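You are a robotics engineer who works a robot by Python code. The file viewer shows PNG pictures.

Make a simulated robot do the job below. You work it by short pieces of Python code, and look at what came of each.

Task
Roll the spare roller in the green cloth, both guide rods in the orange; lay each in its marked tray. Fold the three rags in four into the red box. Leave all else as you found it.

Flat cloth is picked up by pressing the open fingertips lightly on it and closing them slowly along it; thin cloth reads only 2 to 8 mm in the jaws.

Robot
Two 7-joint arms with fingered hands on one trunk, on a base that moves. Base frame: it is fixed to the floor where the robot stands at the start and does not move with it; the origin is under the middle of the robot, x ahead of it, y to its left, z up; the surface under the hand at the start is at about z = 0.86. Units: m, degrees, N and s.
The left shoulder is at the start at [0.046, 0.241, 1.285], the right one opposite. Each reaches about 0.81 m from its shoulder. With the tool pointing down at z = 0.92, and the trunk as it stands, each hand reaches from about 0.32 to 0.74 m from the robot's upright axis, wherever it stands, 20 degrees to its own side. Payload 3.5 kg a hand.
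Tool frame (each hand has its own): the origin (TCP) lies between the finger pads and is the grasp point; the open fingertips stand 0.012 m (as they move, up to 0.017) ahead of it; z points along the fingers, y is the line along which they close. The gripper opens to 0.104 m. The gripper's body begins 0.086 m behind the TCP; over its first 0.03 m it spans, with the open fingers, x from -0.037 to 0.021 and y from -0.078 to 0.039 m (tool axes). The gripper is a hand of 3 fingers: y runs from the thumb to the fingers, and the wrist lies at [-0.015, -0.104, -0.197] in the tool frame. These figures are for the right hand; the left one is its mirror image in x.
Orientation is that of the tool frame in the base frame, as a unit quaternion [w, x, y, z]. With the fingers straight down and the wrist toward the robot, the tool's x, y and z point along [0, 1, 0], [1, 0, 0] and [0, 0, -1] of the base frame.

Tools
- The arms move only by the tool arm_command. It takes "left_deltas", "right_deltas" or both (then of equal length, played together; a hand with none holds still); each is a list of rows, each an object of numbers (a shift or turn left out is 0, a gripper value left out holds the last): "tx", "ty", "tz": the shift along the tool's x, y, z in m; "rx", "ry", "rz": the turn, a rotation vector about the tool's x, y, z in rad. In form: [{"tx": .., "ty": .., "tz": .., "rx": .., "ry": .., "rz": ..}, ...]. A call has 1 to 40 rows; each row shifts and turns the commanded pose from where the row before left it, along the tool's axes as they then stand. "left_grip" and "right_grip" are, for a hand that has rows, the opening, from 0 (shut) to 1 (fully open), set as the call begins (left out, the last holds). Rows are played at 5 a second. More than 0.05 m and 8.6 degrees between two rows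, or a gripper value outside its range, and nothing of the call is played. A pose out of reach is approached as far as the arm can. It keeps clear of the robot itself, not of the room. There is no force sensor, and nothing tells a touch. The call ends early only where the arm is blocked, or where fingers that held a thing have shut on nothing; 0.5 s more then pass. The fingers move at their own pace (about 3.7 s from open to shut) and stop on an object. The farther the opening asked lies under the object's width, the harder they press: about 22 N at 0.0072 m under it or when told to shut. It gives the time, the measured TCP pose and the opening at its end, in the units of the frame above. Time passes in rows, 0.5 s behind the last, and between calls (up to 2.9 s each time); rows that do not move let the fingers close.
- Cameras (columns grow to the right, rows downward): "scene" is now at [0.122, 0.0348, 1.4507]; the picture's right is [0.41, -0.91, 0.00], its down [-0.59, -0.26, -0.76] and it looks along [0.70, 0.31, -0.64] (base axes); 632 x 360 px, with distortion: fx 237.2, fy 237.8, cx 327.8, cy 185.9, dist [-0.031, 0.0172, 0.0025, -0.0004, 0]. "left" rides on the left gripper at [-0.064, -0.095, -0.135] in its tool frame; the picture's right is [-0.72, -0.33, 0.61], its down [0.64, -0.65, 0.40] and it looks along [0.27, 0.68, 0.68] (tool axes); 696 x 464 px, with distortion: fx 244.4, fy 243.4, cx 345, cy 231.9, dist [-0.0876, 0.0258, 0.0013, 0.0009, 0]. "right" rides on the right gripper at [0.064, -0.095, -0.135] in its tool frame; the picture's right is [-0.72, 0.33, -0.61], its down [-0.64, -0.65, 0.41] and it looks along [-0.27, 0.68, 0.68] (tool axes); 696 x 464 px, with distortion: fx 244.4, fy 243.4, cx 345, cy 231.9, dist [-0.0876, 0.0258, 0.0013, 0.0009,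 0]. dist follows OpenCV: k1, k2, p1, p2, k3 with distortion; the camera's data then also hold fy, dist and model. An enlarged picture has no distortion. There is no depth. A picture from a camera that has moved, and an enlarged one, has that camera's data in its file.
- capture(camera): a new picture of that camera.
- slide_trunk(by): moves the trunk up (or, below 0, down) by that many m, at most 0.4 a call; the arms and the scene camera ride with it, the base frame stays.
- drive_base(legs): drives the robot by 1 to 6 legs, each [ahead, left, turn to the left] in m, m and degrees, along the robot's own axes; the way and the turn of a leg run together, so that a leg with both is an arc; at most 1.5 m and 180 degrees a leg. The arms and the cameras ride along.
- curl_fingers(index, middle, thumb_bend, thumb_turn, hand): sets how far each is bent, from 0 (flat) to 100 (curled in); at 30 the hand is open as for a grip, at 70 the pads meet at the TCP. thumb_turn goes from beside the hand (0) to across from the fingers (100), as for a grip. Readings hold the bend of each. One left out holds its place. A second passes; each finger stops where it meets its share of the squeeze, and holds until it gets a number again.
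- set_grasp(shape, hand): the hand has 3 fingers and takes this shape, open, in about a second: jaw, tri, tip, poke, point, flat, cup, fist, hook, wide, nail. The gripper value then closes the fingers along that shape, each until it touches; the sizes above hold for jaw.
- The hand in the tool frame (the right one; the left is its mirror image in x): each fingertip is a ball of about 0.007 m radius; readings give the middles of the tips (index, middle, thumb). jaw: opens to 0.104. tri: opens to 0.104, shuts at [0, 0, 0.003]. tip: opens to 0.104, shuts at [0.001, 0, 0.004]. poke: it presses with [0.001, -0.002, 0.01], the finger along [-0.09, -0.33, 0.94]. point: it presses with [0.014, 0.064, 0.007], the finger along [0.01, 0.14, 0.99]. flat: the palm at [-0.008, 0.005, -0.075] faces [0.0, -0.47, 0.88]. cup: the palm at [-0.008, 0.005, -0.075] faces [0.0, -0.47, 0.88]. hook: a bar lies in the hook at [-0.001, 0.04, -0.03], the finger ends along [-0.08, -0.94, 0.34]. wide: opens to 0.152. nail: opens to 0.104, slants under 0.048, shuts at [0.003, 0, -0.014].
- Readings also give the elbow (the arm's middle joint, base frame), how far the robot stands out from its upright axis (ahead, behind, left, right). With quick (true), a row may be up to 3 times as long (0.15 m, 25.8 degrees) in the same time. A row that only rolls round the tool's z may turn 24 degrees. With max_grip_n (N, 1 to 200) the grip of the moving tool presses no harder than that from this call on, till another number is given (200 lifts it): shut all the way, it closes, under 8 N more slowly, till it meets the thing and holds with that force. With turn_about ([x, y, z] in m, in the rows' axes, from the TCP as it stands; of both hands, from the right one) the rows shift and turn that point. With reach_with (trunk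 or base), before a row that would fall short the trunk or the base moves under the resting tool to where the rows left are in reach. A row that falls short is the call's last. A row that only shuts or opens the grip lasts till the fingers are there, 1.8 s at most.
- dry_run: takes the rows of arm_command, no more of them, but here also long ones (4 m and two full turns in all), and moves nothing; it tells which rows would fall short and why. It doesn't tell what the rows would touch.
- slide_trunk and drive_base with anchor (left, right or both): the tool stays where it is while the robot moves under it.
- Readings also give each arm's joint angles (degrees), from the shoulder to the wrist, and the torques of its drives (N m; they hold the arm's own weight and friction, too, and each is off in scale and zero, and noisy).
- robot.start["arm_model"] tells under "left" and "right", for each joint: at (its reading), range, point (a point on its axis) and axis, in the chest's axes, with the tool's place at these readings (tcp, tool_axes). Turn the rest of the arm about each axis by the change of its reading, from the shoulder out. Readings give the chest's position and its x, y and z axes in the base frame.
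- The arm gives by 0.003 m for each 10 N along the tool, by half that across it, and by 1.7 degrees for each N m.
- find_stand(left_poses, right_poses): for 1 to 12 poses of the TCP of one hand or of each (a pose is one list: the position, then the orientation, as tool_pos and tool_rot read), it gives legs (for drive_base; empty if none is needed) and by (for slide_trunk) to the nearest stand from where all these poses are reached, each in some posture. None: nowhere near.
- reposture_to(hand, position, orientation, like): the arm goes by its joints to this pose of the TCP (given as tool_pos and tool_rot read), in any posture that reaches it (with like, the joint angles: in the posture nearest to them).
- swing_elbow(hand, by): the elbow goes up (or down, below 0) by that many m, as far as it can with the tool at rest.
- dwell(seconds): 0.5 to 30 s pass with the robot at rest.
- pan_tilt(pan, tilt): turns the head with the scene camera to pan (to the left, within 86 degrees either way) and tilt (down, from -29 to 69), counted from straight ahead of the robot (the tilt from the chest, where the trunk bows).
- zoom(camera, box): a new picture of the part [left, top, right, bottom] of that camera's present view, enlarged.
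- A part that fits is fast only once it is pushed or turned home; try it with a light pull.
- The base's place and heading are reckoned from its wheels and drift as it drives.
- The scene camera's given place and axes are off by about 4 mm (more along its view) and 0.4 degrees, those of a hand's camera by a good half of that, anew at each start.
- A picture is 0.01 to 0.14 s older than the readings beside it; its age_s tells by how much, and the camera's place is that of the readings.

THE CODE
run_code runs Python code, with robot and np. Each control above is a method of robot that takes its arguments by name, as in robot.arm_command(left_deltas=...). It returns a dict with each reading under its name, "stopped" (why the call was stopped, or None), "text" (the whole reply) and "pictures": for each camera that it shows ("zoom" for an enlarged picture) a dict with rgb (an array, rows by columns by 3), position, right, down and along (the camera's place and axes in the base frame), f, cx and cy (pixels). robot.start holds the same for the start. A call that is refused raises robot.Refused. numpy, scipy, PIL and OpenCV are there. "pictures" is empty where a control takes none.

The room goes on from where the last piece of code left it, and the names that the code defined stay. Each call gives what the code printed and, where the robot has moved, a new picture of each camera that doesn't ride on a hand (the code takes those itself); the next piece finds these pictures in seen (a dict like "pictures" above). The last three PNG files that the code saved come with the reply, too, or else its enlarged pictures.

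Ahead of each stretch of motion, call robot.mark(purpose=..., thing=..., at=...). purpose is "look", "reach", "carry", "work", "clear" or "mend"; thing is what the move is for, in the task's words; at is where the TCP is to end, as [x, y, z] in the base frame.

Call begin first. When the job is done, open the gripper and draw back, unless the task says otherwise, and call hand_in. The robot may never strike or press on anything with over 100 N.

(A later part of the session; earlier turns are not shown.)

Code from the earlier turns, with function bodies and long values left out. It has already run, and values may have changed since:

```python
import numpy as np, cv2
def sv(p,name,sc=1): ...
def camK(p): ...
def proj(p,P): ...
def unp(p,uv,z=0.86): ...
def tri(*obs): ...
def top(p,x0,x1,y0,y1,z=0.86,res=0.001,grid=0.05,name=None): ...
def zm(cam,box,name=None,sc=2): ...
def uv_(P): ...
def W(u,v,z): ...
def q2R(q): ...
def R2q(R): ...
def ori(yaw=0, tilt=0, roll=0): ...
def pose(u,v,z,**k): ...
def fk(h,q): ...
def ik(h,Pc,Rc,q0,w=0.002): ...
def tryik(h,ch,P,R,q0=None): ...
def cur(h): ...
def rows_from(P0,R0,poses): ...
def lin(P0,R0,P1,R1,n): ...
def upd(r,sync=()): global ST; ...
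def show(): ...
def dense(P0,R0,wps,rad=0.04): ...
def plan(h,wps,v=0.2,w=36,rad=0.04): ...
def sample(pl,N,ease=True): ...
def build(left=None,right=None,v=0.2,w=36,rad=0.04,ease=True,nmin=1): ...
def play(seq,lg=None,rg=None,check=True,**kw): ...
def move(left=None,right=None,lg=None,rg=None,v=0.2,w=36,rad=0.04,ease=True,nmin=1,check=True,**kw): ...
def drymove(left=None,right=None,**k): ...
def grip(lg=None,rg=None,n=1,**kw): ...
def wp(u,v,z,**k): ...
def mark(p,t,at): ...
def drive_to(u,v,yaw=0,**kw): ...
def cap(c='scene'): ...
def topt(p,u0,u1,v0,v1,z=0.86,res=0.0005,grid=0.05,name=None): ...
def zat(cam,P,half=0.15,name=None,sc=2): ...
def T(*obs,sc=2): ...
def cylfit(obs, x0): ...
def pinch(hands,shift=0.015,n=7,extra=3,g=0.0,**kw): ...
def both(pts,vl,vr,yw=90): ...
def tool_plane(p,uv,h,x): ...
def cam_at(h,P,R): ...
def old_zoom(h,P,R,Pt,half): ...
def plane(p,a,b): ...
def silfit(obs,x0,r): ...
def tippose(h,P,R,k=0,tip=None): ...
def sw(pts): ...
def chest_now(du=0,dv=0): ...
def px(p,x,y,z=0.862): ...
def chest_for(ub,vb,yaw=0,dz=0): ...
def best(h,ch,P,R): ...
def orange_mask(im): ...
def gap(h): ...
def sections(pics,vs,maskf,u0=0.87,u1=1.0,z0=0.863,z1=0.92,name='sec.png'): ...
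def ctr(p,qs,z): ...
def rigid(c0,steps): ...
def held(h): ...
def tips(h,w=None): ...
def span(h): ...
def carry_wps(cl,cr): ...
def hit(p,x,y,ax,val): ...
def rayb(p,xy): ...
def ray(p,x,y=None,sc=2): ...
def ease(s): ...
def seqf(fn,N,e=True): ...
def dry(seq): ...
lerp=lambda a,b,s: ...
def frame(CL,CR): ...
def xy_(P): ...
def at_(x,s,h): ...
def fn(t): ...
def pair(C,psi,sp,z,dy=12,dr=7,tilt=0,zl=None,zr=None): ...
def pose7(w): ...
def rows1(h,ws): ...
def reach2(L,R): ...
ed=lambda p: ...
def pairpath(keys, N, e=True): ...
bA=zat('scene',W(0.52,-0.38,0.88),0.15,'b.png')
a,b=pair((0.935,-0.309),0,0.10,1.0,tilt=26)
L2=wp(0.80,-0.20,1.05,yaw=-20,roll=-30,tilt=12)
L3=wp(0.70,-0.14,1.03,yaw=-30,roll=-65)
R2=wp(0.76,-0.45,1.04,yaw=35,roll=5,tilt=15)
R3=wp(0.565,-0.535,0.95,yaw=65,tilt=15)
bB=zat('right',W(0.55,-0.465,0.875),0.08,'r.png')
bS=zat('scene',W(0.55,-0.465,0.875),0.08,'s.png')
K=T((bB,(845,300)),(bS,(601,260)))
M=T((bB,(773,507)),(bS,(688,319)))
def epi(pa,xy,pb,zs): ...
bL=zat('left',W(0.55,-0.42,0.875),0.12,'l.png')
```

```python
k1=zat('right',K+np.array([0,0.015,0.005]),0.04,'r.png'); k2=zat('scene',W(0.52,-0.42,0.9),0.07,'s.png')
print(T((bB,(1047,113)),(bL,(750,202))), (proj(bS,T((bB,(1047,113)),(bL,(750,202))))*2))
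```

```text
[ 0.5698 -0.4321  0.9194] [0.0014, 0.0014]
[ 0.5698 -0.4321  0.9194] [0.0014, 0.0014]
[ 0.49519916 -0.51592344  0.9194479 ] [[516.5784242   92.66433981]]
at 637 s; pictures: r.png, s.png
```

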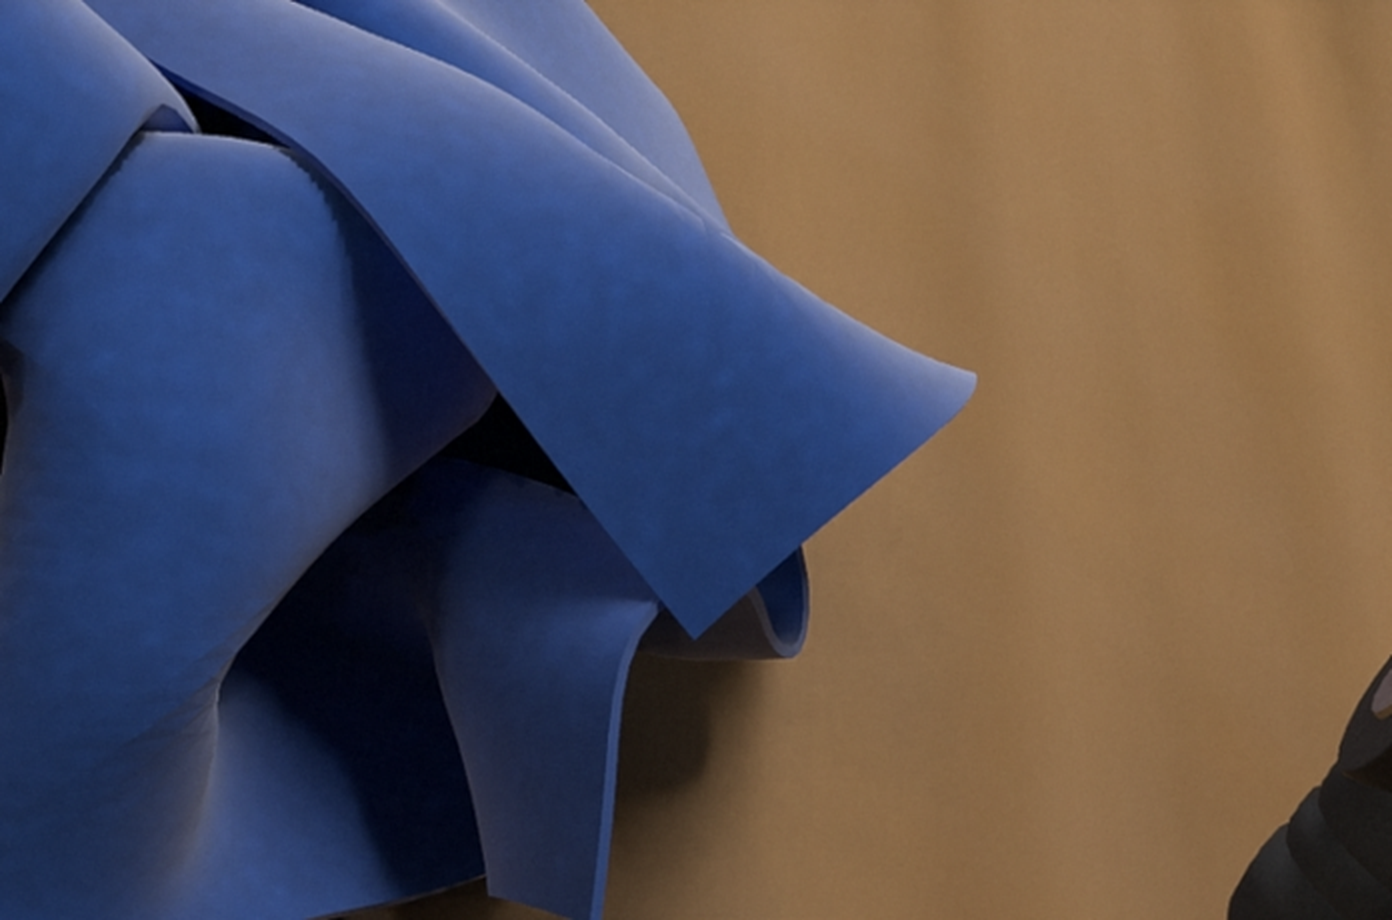

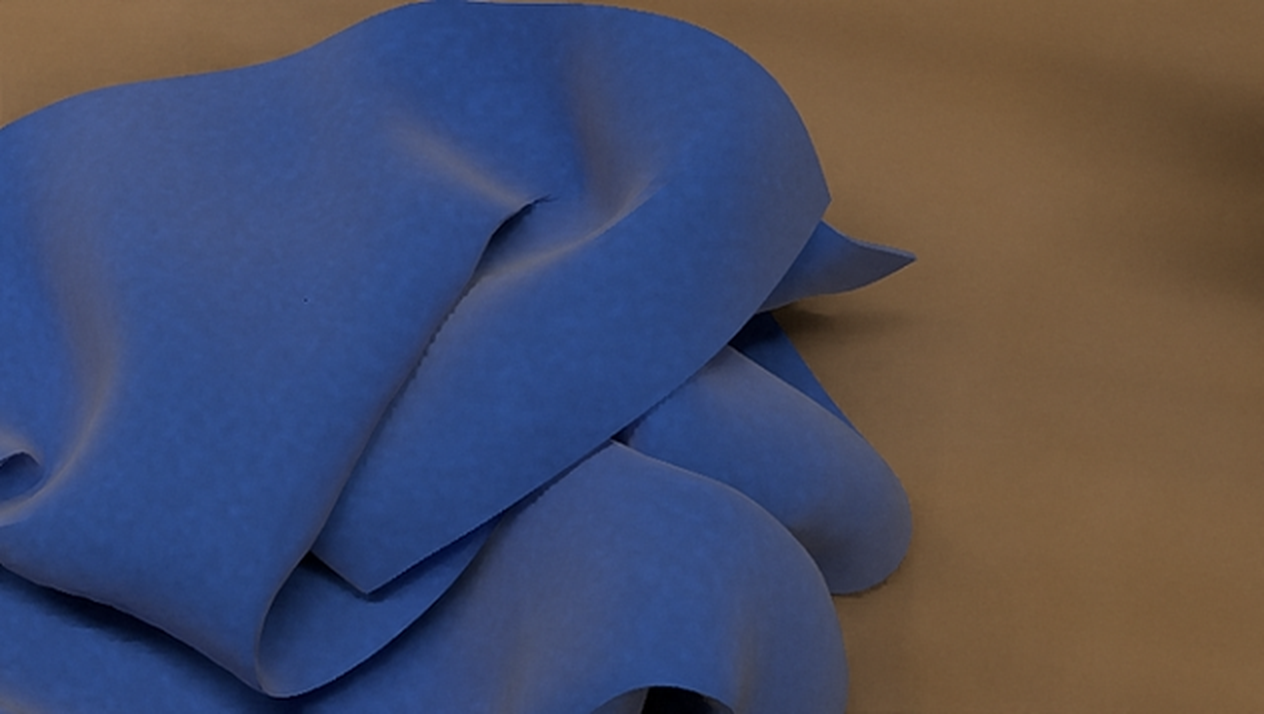

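```python
o=dict(yaw=0,roll=42,tilt=0)
g=wp(0.5555,-0.461,0.8775,**o); pre=wp(0.5565,-0.487,0.897,**o); mid=wp(0.56,-0.52,0.93,yaw=20,roll=30,tilt=5)
print(drymove(right=[mid,pre,g]))
mark('reach','blue rag',g)
move(right=[mid,pre],rg=0.16,v=0.12,w=40)
show(); print(tips('right').round(4)); print(tips('right',g).round(4))
k3=zat('right',M+np.array([0,0.005,0.005]),0.05,'r.png'); k4=zat('scene',M,0.06,'s.png')
```

```text
every row is in reach
right fingertips at the last pose, as now bent (base frame): [[0.5, -0.538, 0.879], [0.498, -0.55, 0.868], [0.453, -0.536, 0.876]]
left uvz [ 0.7002 -0.1398  1.0307] cmd-meas [-0.0002 -0.0002 -0.0007] dang 0.3 open 0.0317 jaw q [71, 51, -58, 80, 135, -62, 2] elb [0.44 0.16 1.08]
right uvz [ 0.5559 -0.4865  0.8974] cmd-meas [ 0.0006 -0.0005 -0.0004] dang 0.1 open 0.0158 jaw q [93, 84, -119, 139, 18, -23, 110] elb [ 0.31 -0.84  1.15]
base [ 0.1729 -0.3012] -8.3 chest z 1.1698 t 639.6
[[ 0.5714 -0.479   0.8987]
 [ 0.5705 -0.4927  0.8872]
 [ 0.5384 -0.4848  0.8942]]
[[ 0.571  -0.4534  0.8788]
 [ 0.5701 -0.4672  0.8673]
 [ 0.538  -0.4593  0.8743]]
at 640 s; pictures: scene, r.png, s.png
```

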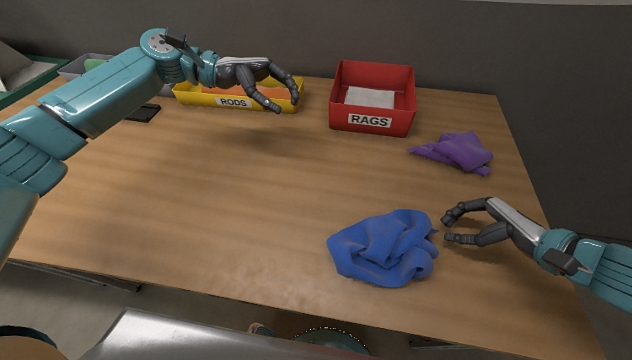

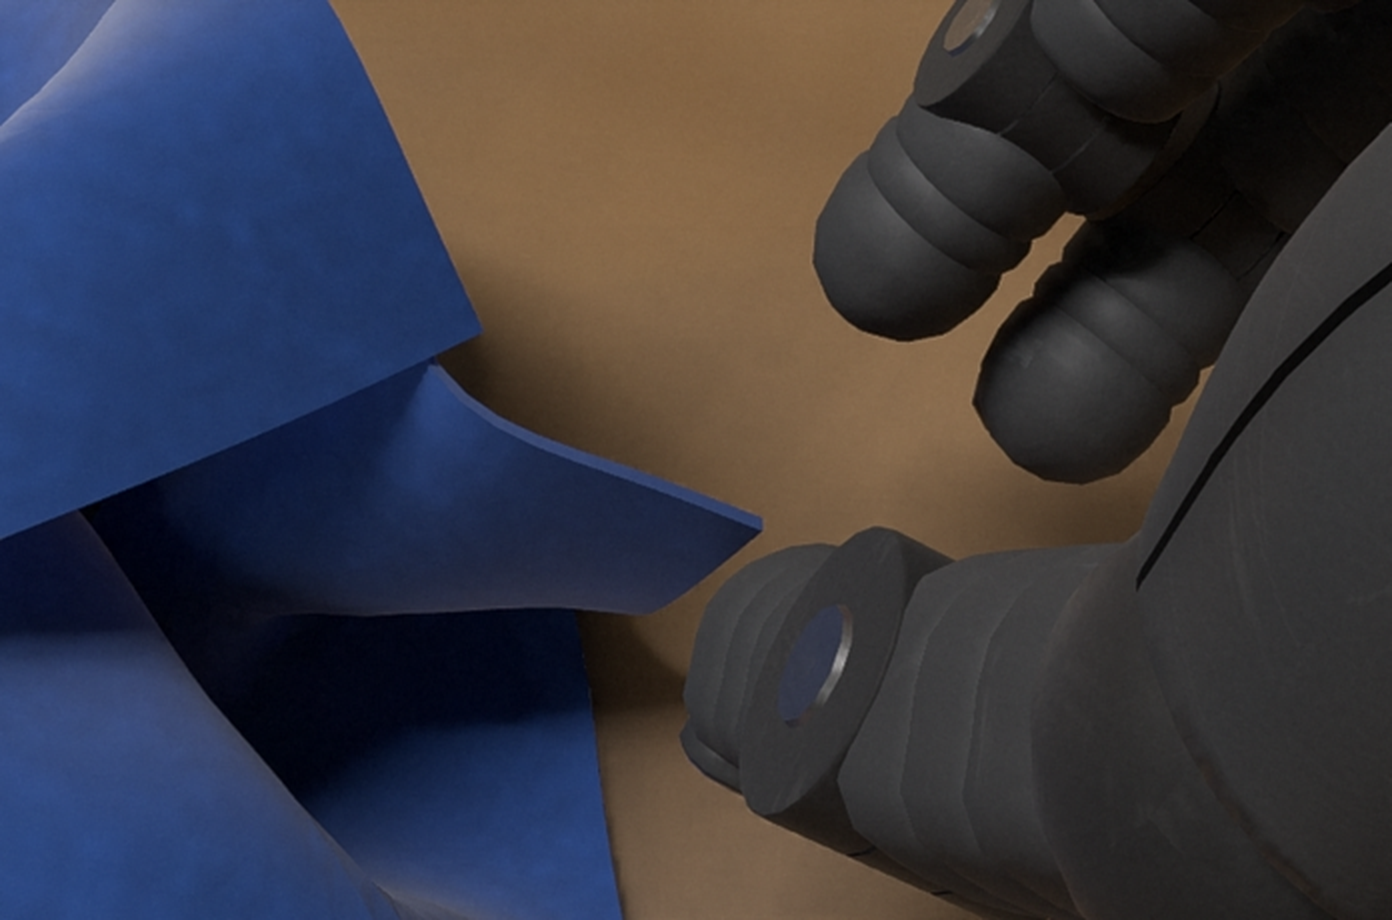

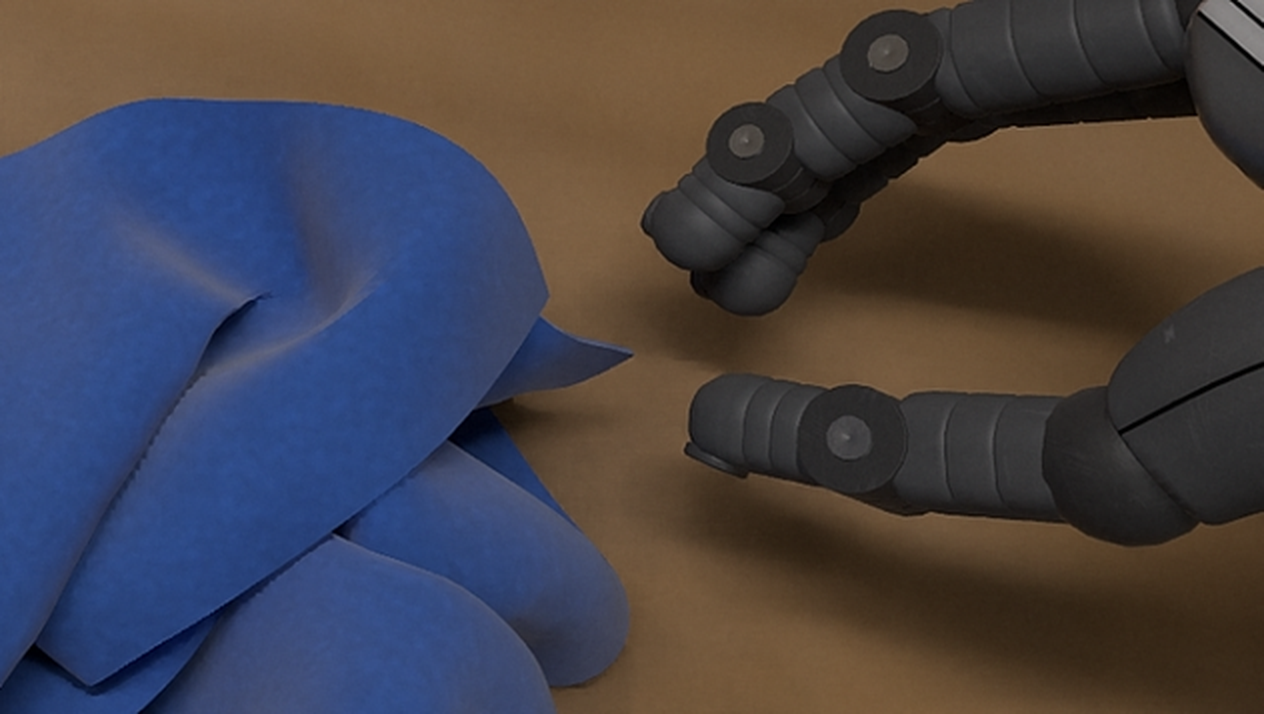

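```python
T((k3,(762,525)),(bB,(773,507)),(k4,(634,355)))
T((k3,(762,525)),(bB,(773,507)))
T((k3,(655,610)),(bB,(695,485)))
T((k3,(435,365)),(bB,(810,278)))
T((k3,(482,332)),(bB,(845,300)))
print('idx'); T((k3,(905,250)),(k4,(690,233))); T((k3,(1070,392)),(k4,(750,278)));T((k3,(770,650)),(k4,(728,415)))
```

```text
[ 0.5551 -0.4719  0.8788] [0.0014, 0.0004, 0.0013]
[ 0.5558 -0.4706  0.8763] [0.0007, 0.0007]
[ 0.5518 -0.4616  0.8651] [0.0003, 0.0003]
[ 0.5512 -0.4478  0.8923] [0.0002, 0.0002]
[ 0.5553 -0.4497  0.8927] [0.0007, 0.0007]
idx
[ 0.5724 -0.4772  0.8929] [0.0009, 0.0009]
[ 0.5712 -0.4908  0.8827] [0.0012, 0.0012]
[ 0.5394 -0.4804  0.8921] [0.0019, 0.0019]
at 640 s; pictures: none, as the robot has not moved
```

```python
g=wp(0.5545,-0.4605,0.8785,**o); m=wp(0.555,-0.472,0.883,**o)
move(right=[m,g],v=0.06,rad=0.005)
print(gap('right')); k5=zat('right',M+np.array([0,0.005,0.005]),0.05,'r0.png')
grip(rg=0.0,n=4)
print(held('right'),gap('right'))
k6=zat('right',M+np.array([0,0.005,0.005]),0.05,'r.png'); k7=zat('scene',M,0.06,'s.png')
```

```text
-0.0010000000000000009
(0.0107, 0.0044, -0.0013) -0.0010000000000000009
at 643 s; pictures: scene, r0.png, r.png, s.png
```

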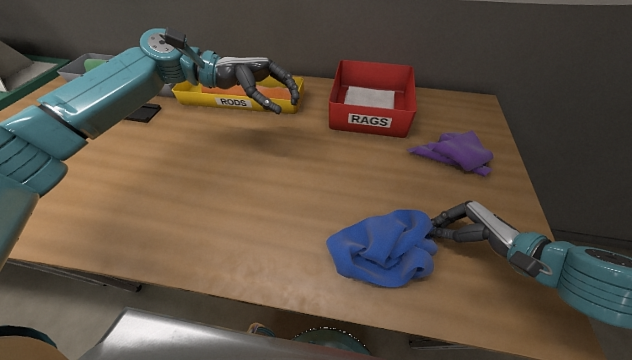

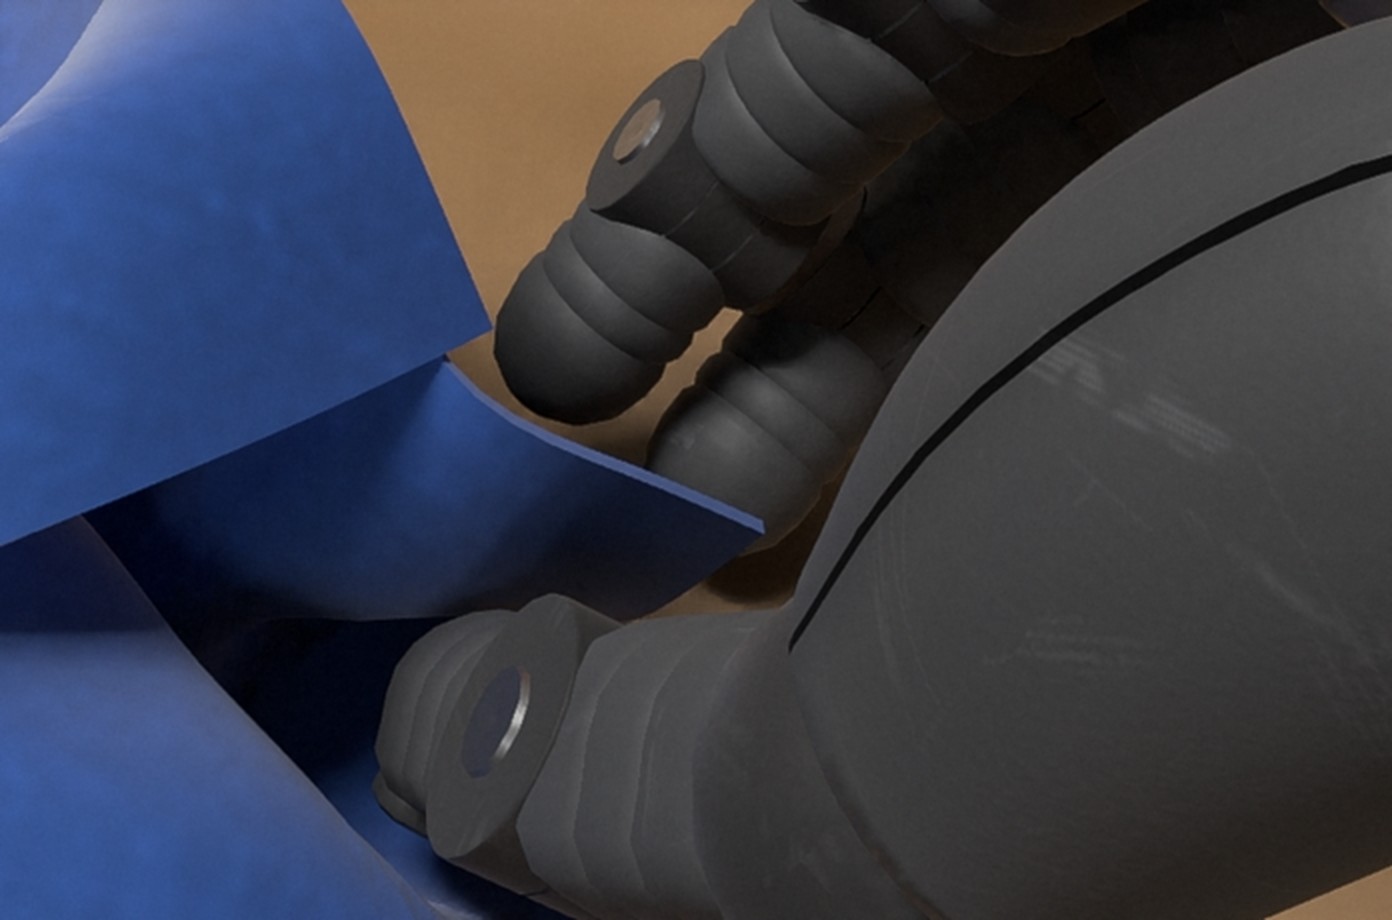

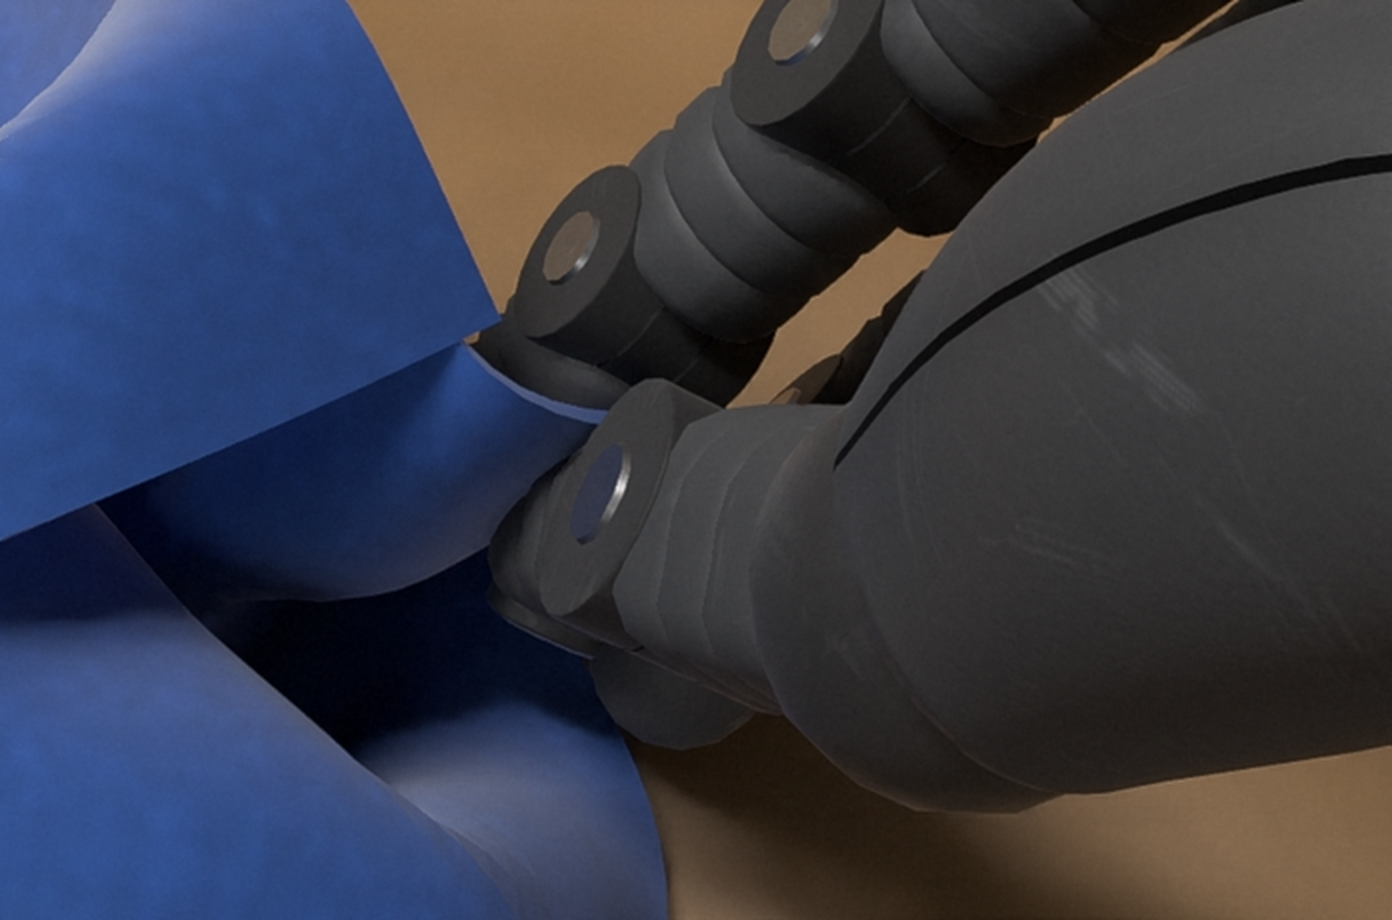

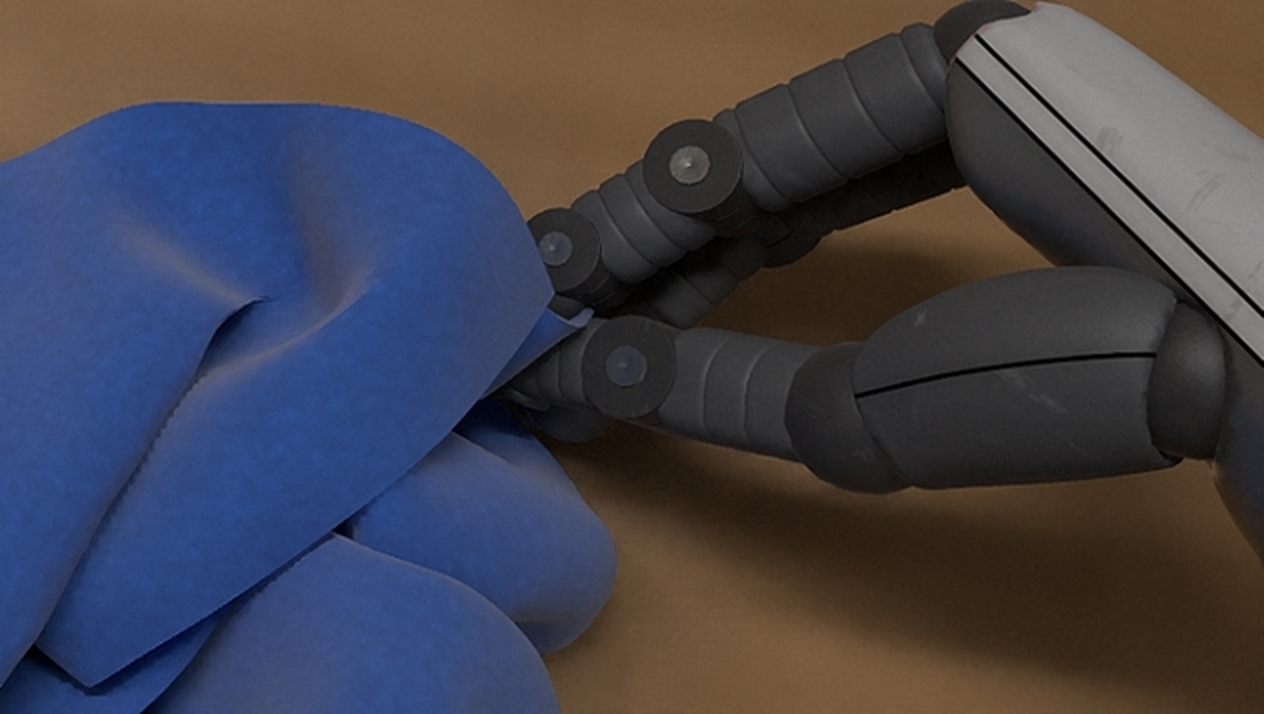

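```python
w1=wp(0.556,-0.495,0.915,yaw=0,roll=40); w2=wp(0.565,-0.48,1.02,yaw=5,roll=22,tilt=5); w3=wp(0.60,-0.38,1.19,yaw=15,roll=5,tilt=12); w4=wp(0.62,-0.32,1.30,yaw=20,roll=0,tilt=18)
print(drymove(right=[w1,w2,w3,w4],v=0.15))
mark('work','blue rag',w4)
try: move(right=[w1,w2,w3,w4],v=0.15,rad=0.03)
except RuntimeError as e: print(e)
upd(robot.pan_tilt(pan=0,tilt=36))
show(); print(held('right'))
ps=cap('scene'); sv(ps,'s.png',2); pl=cap('left'); sv(pl,'l.png',2); pr=cap('right'); sv(pr,'r.png',2)
```

```text
right hand would fall short: row 3, 4, 5, 6, 7 (row 3: joint 4 at its end (1 is at the shoulder); short by 0.008 m and 1.0 degrees; another posture of the arm reaches the last pose; with reach_with the robot looks for a place from which the rows are in reach)
right fingertips at the last pose, as now bent (base frame): [[0.566, -0.404, 1.298], [0.564, -0.424, 1.297], [0.563, -0.413, 1.298]]
DRY: right hand would fall short: row 3, 4, 5, 6, 7 (row 3: joint 4 at its end (1 is at the shoulder); short by 0.007 m and 1.0 degrees; another posture of the arm reaches the last pose; with reach_with the robot looks for a place from which the rows are in reach)
right fingertips at the last pose, as now bent (base frame): [[0.566, -0.404, 1.298], [0.564, -0.424, 1.297], [0.563, -0.413, 1.298]]
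left uvz [ 0.7003 -0.1398  1.0306] cmd-meas [-0.0003 -0.0002 -0.0006] dang 0.3 open 0.0317 jaw q [71, 51, -58, 80, 135, -62, 2] elb [0.44 0.16 1.08]
right uvz [ 0.5539 -0.4605  0.8795] cmd-meas [ 0.0006  0.     -0.001 ] dang 0.1 open 0.0 jaw q [86, 77, -115, 139, 5, -28, 122] elb [ 0.34 -0.83  1.13]
base [ 0.1729 -0.3012] -8.3 chest z 1.1698 t 643.9
(0.0088, 0.0035, -0.0023)
at 644 s; pictures: scene, s.png, l.png, r.png
```

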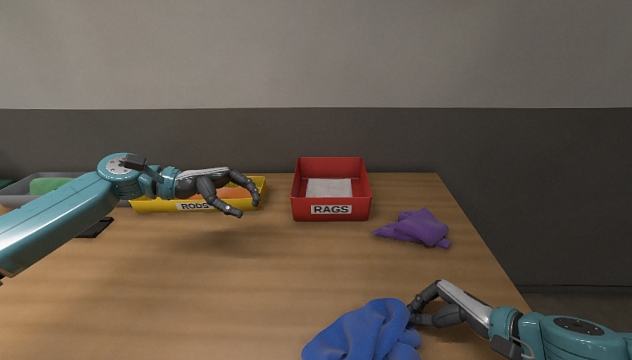

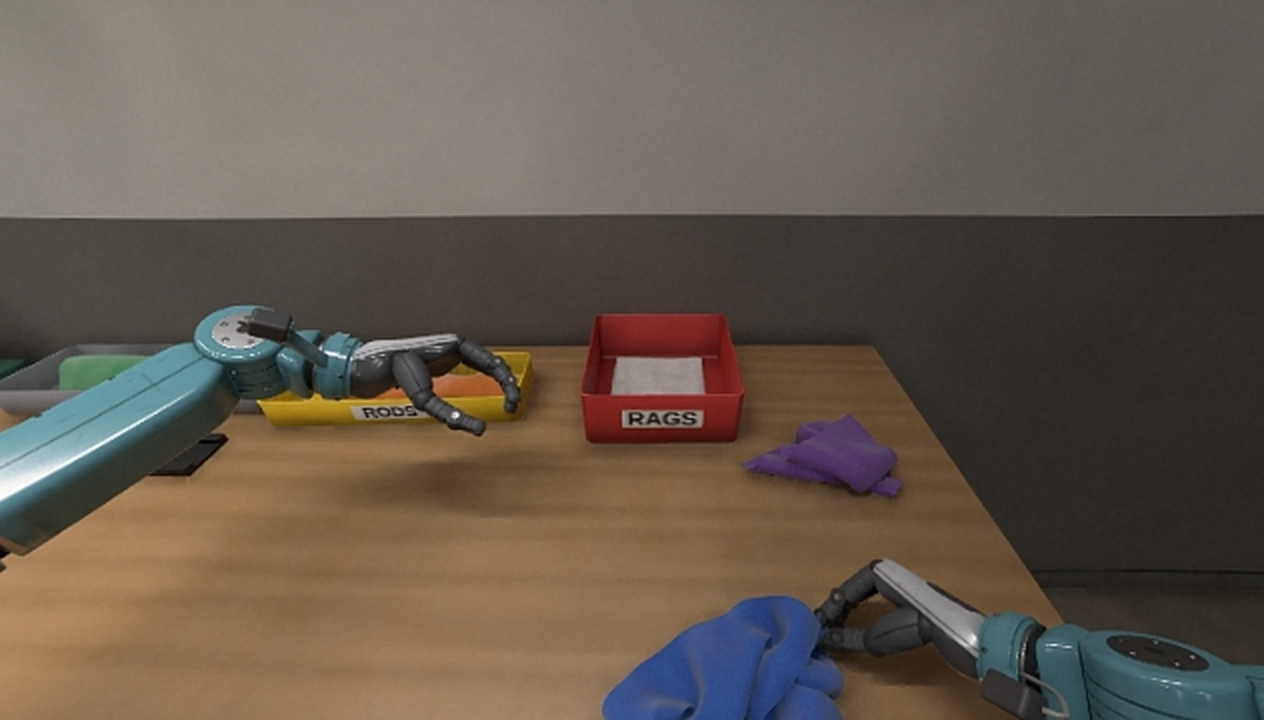

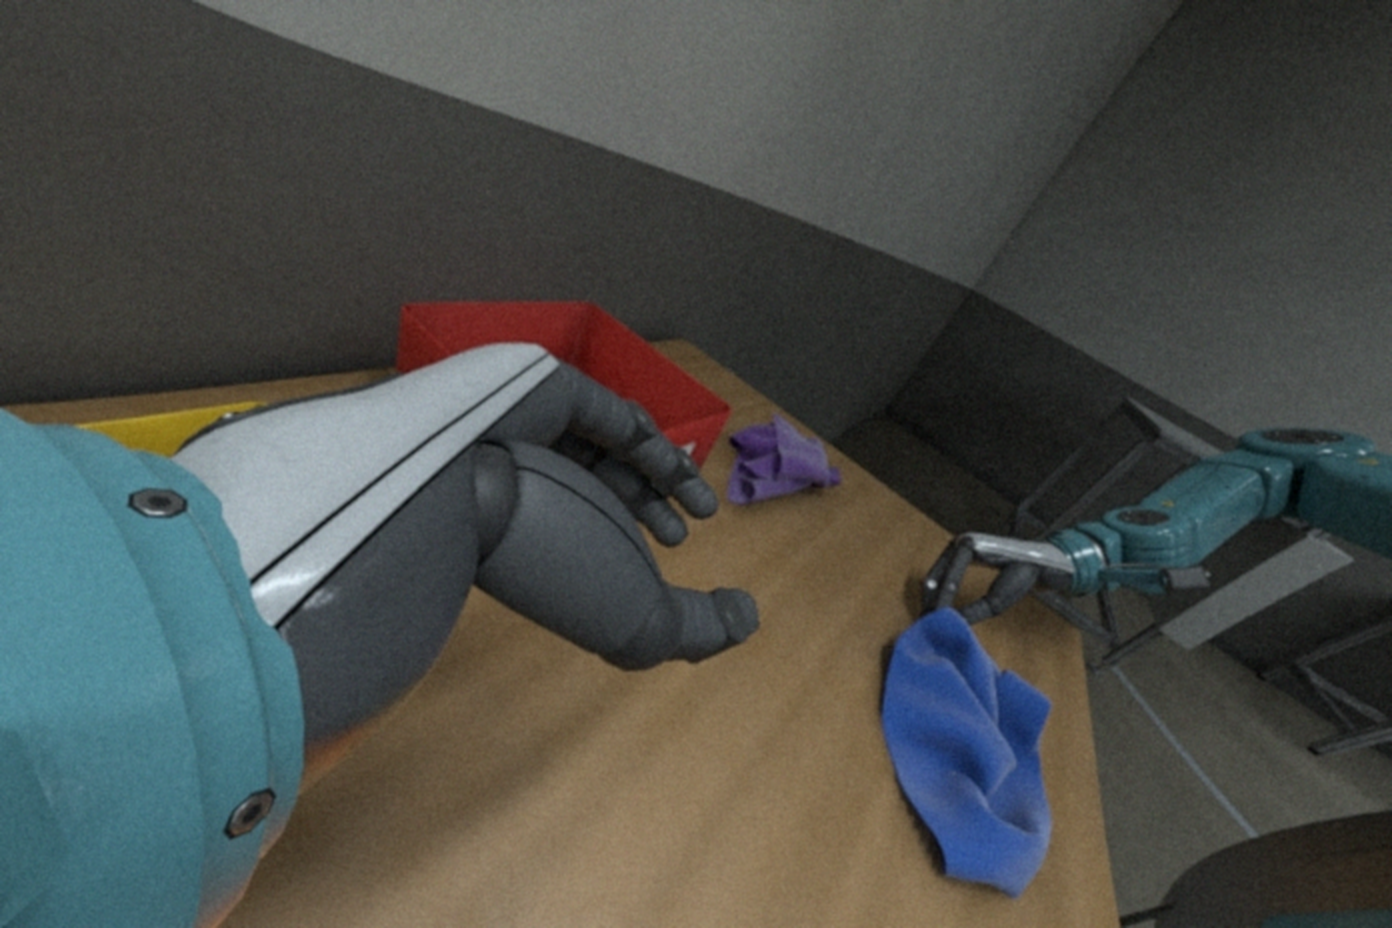

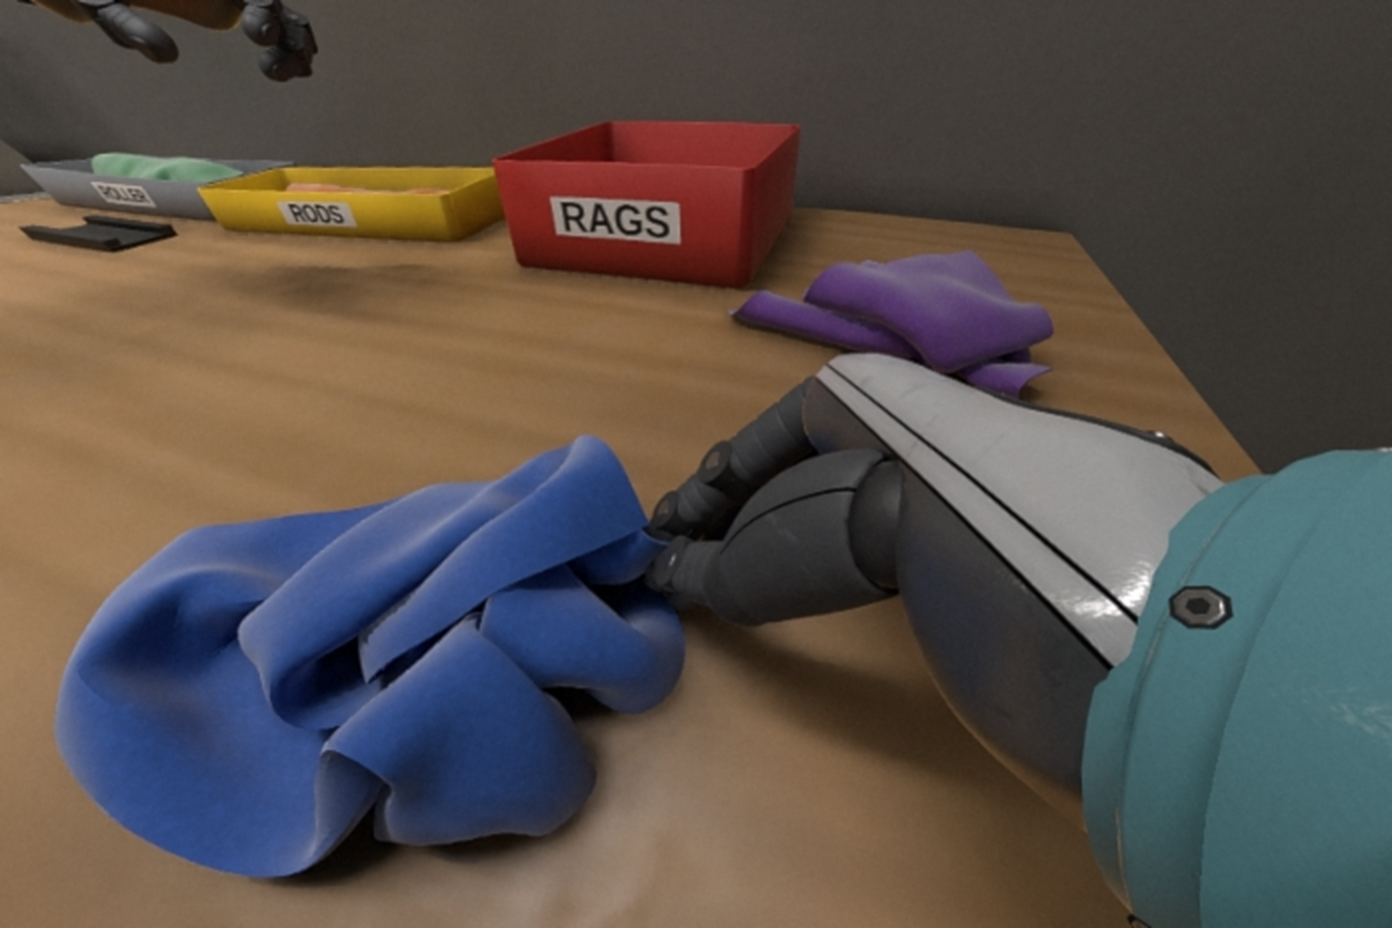

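```python
w1=wp(0.572,-0.485,0.915,yaw=12,roll=36); w2=wp(0.605,-0.46,1.02,yaw=22,roll=18,tilt=3); w3=wp(0.62,-0.38,1.19,yaw=22,roll=4,tilt=10); w4=wp(0.62,-0.32,1.30,yaw=20,roll=0,tilt=18)
t=drymove(right=[w1,w2,w3,w4],v=0.15,rad=0.03); print(t)
if 'short' not in t:
    try: move(right=[w1,w2,w3,w4],v=0.15,rad=0.03)
    except RuntimeError as e: print(e)
    show(); print(held('right'))
    ps=cap('scene'); sv(ps,'s.png',2); pl=cap('left'); sv(pl,'l.png',2); pr=cap('right'); sv(pr,'r.png',2)
```

```text
every row is in reach
right fingertips at the last pose, as now bent (base frame): [[0.566, -0.403, 1.298], [0.563, -0.422, 1.297], [0.563, -0.412, 1.298]]
left uvz [ 0.7004 -0.1399  1.0306] cmd-meas [-0.0004 -0.0001 -0.0006] dang 0.3 open 0.0317 jaw q [71, 51, -58, 80, 135, -62, 2] elb [0.44 0.16 1.08]
right uvz [ 0.6198 -0.3197  1.3004] cmd-meas [ 0.0002 -0.0003 -0.0004] dang 0.2 open 0.0 jaw q [153, 27, -92, 105, 93, -72, 66] elb [ 0.42 -0.66  1.39]
base [ 0.1729 -0.3012] -8.3 chest z 1.1696 t 647.9
(0.0087, 0.003, -0.0022)
at 650 s; pictures: scene, s.png, l.png, r.png
```

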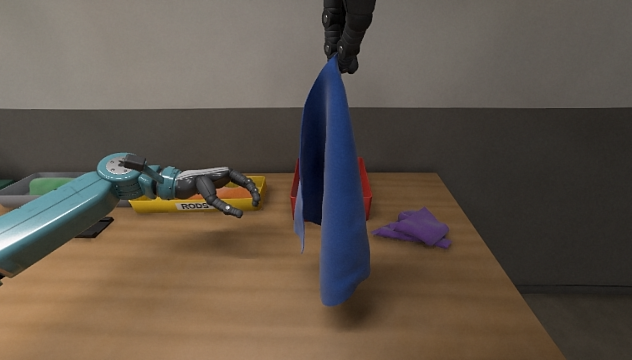

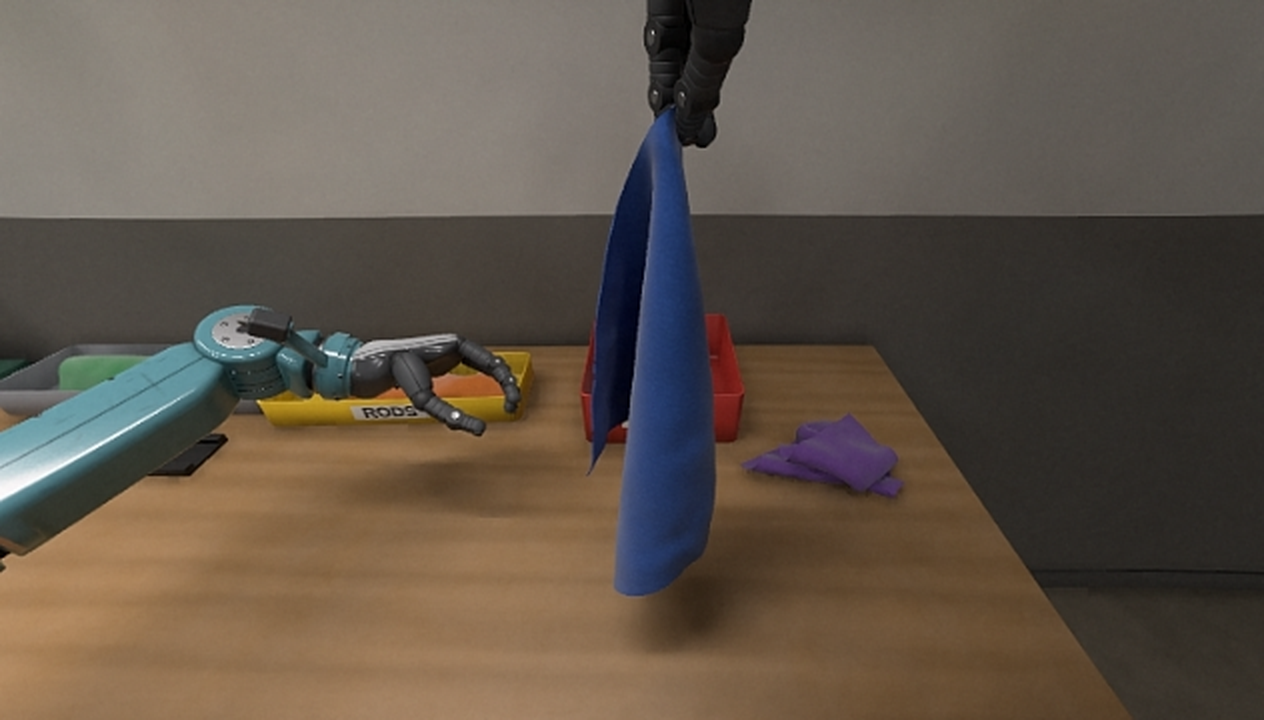

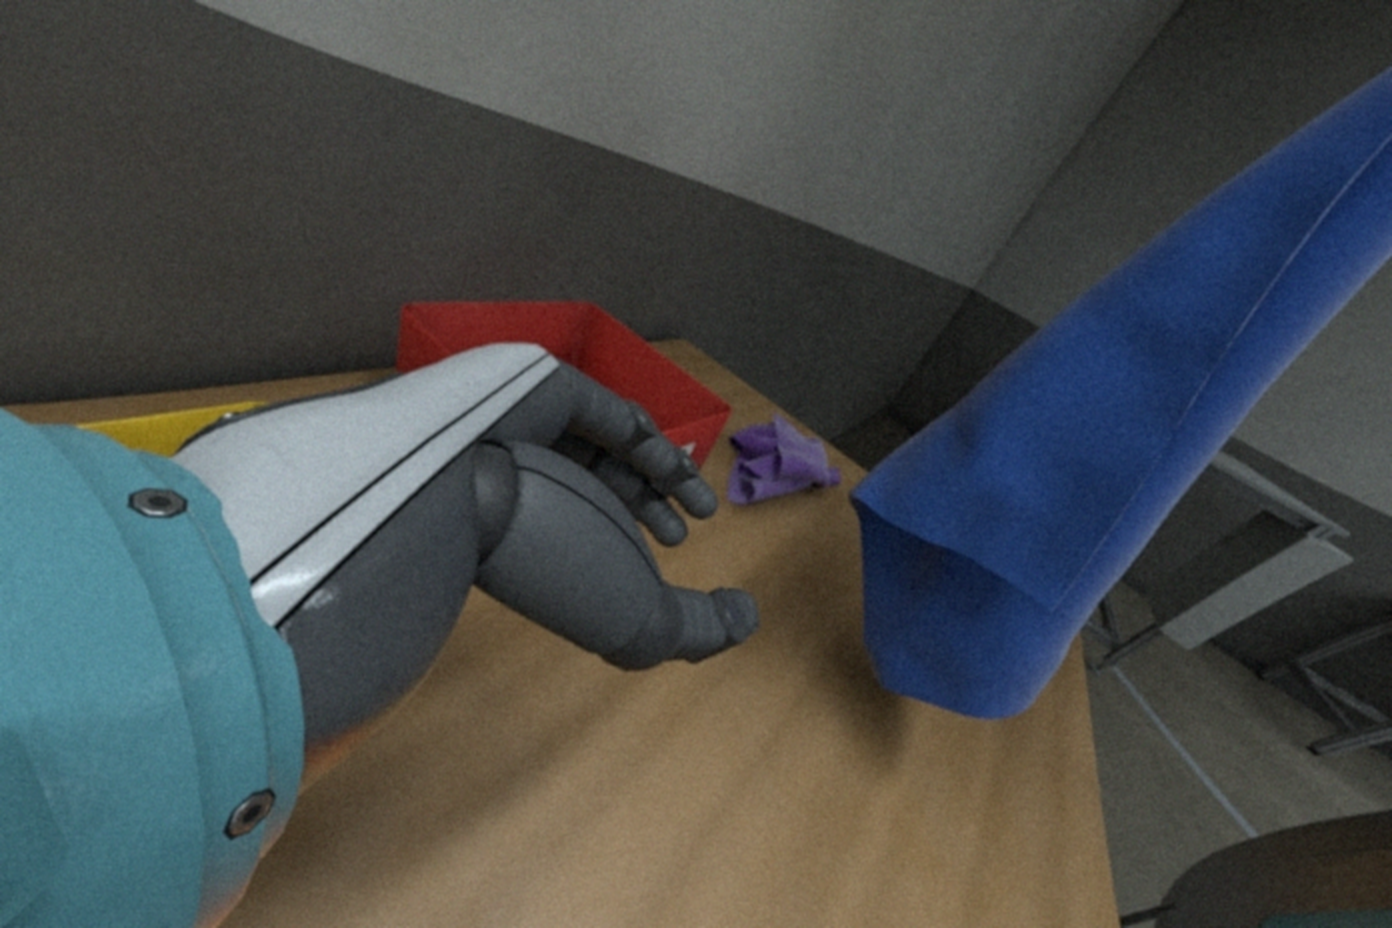

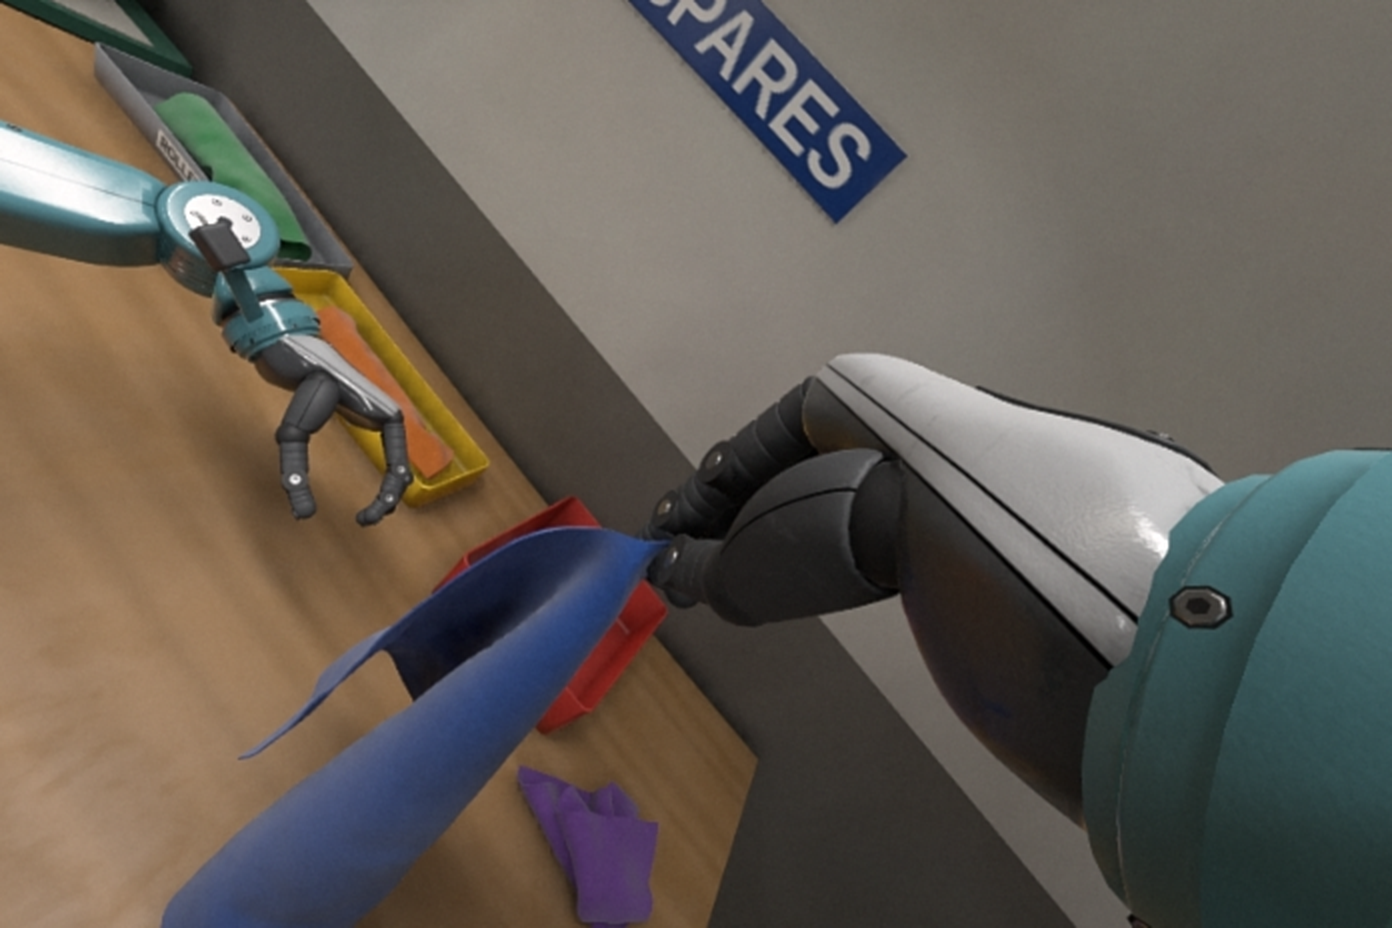

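```python
P0=W(0.60,-0.265,1.04)
s1=zat('scene',P0,0.12,'s.png'); l1=zat('left',P0,0.12,'l.png'); r1=zat('right',P0,0.12,'r.png')
T((ps,(588,474)),(pl,(1053,610)),(pr,(240,758)))
T((pl,(853,497)),(pr,(385,650)))
```

```text
[ 0.5771 -0.2559  1.0532] [0.0166, 0.0075, 0.017]
[ 0.6741 -0.2544  1.0247] [0.0094, 0.0094]
at 653 s; pictures: s.png, l.png, r.png
```

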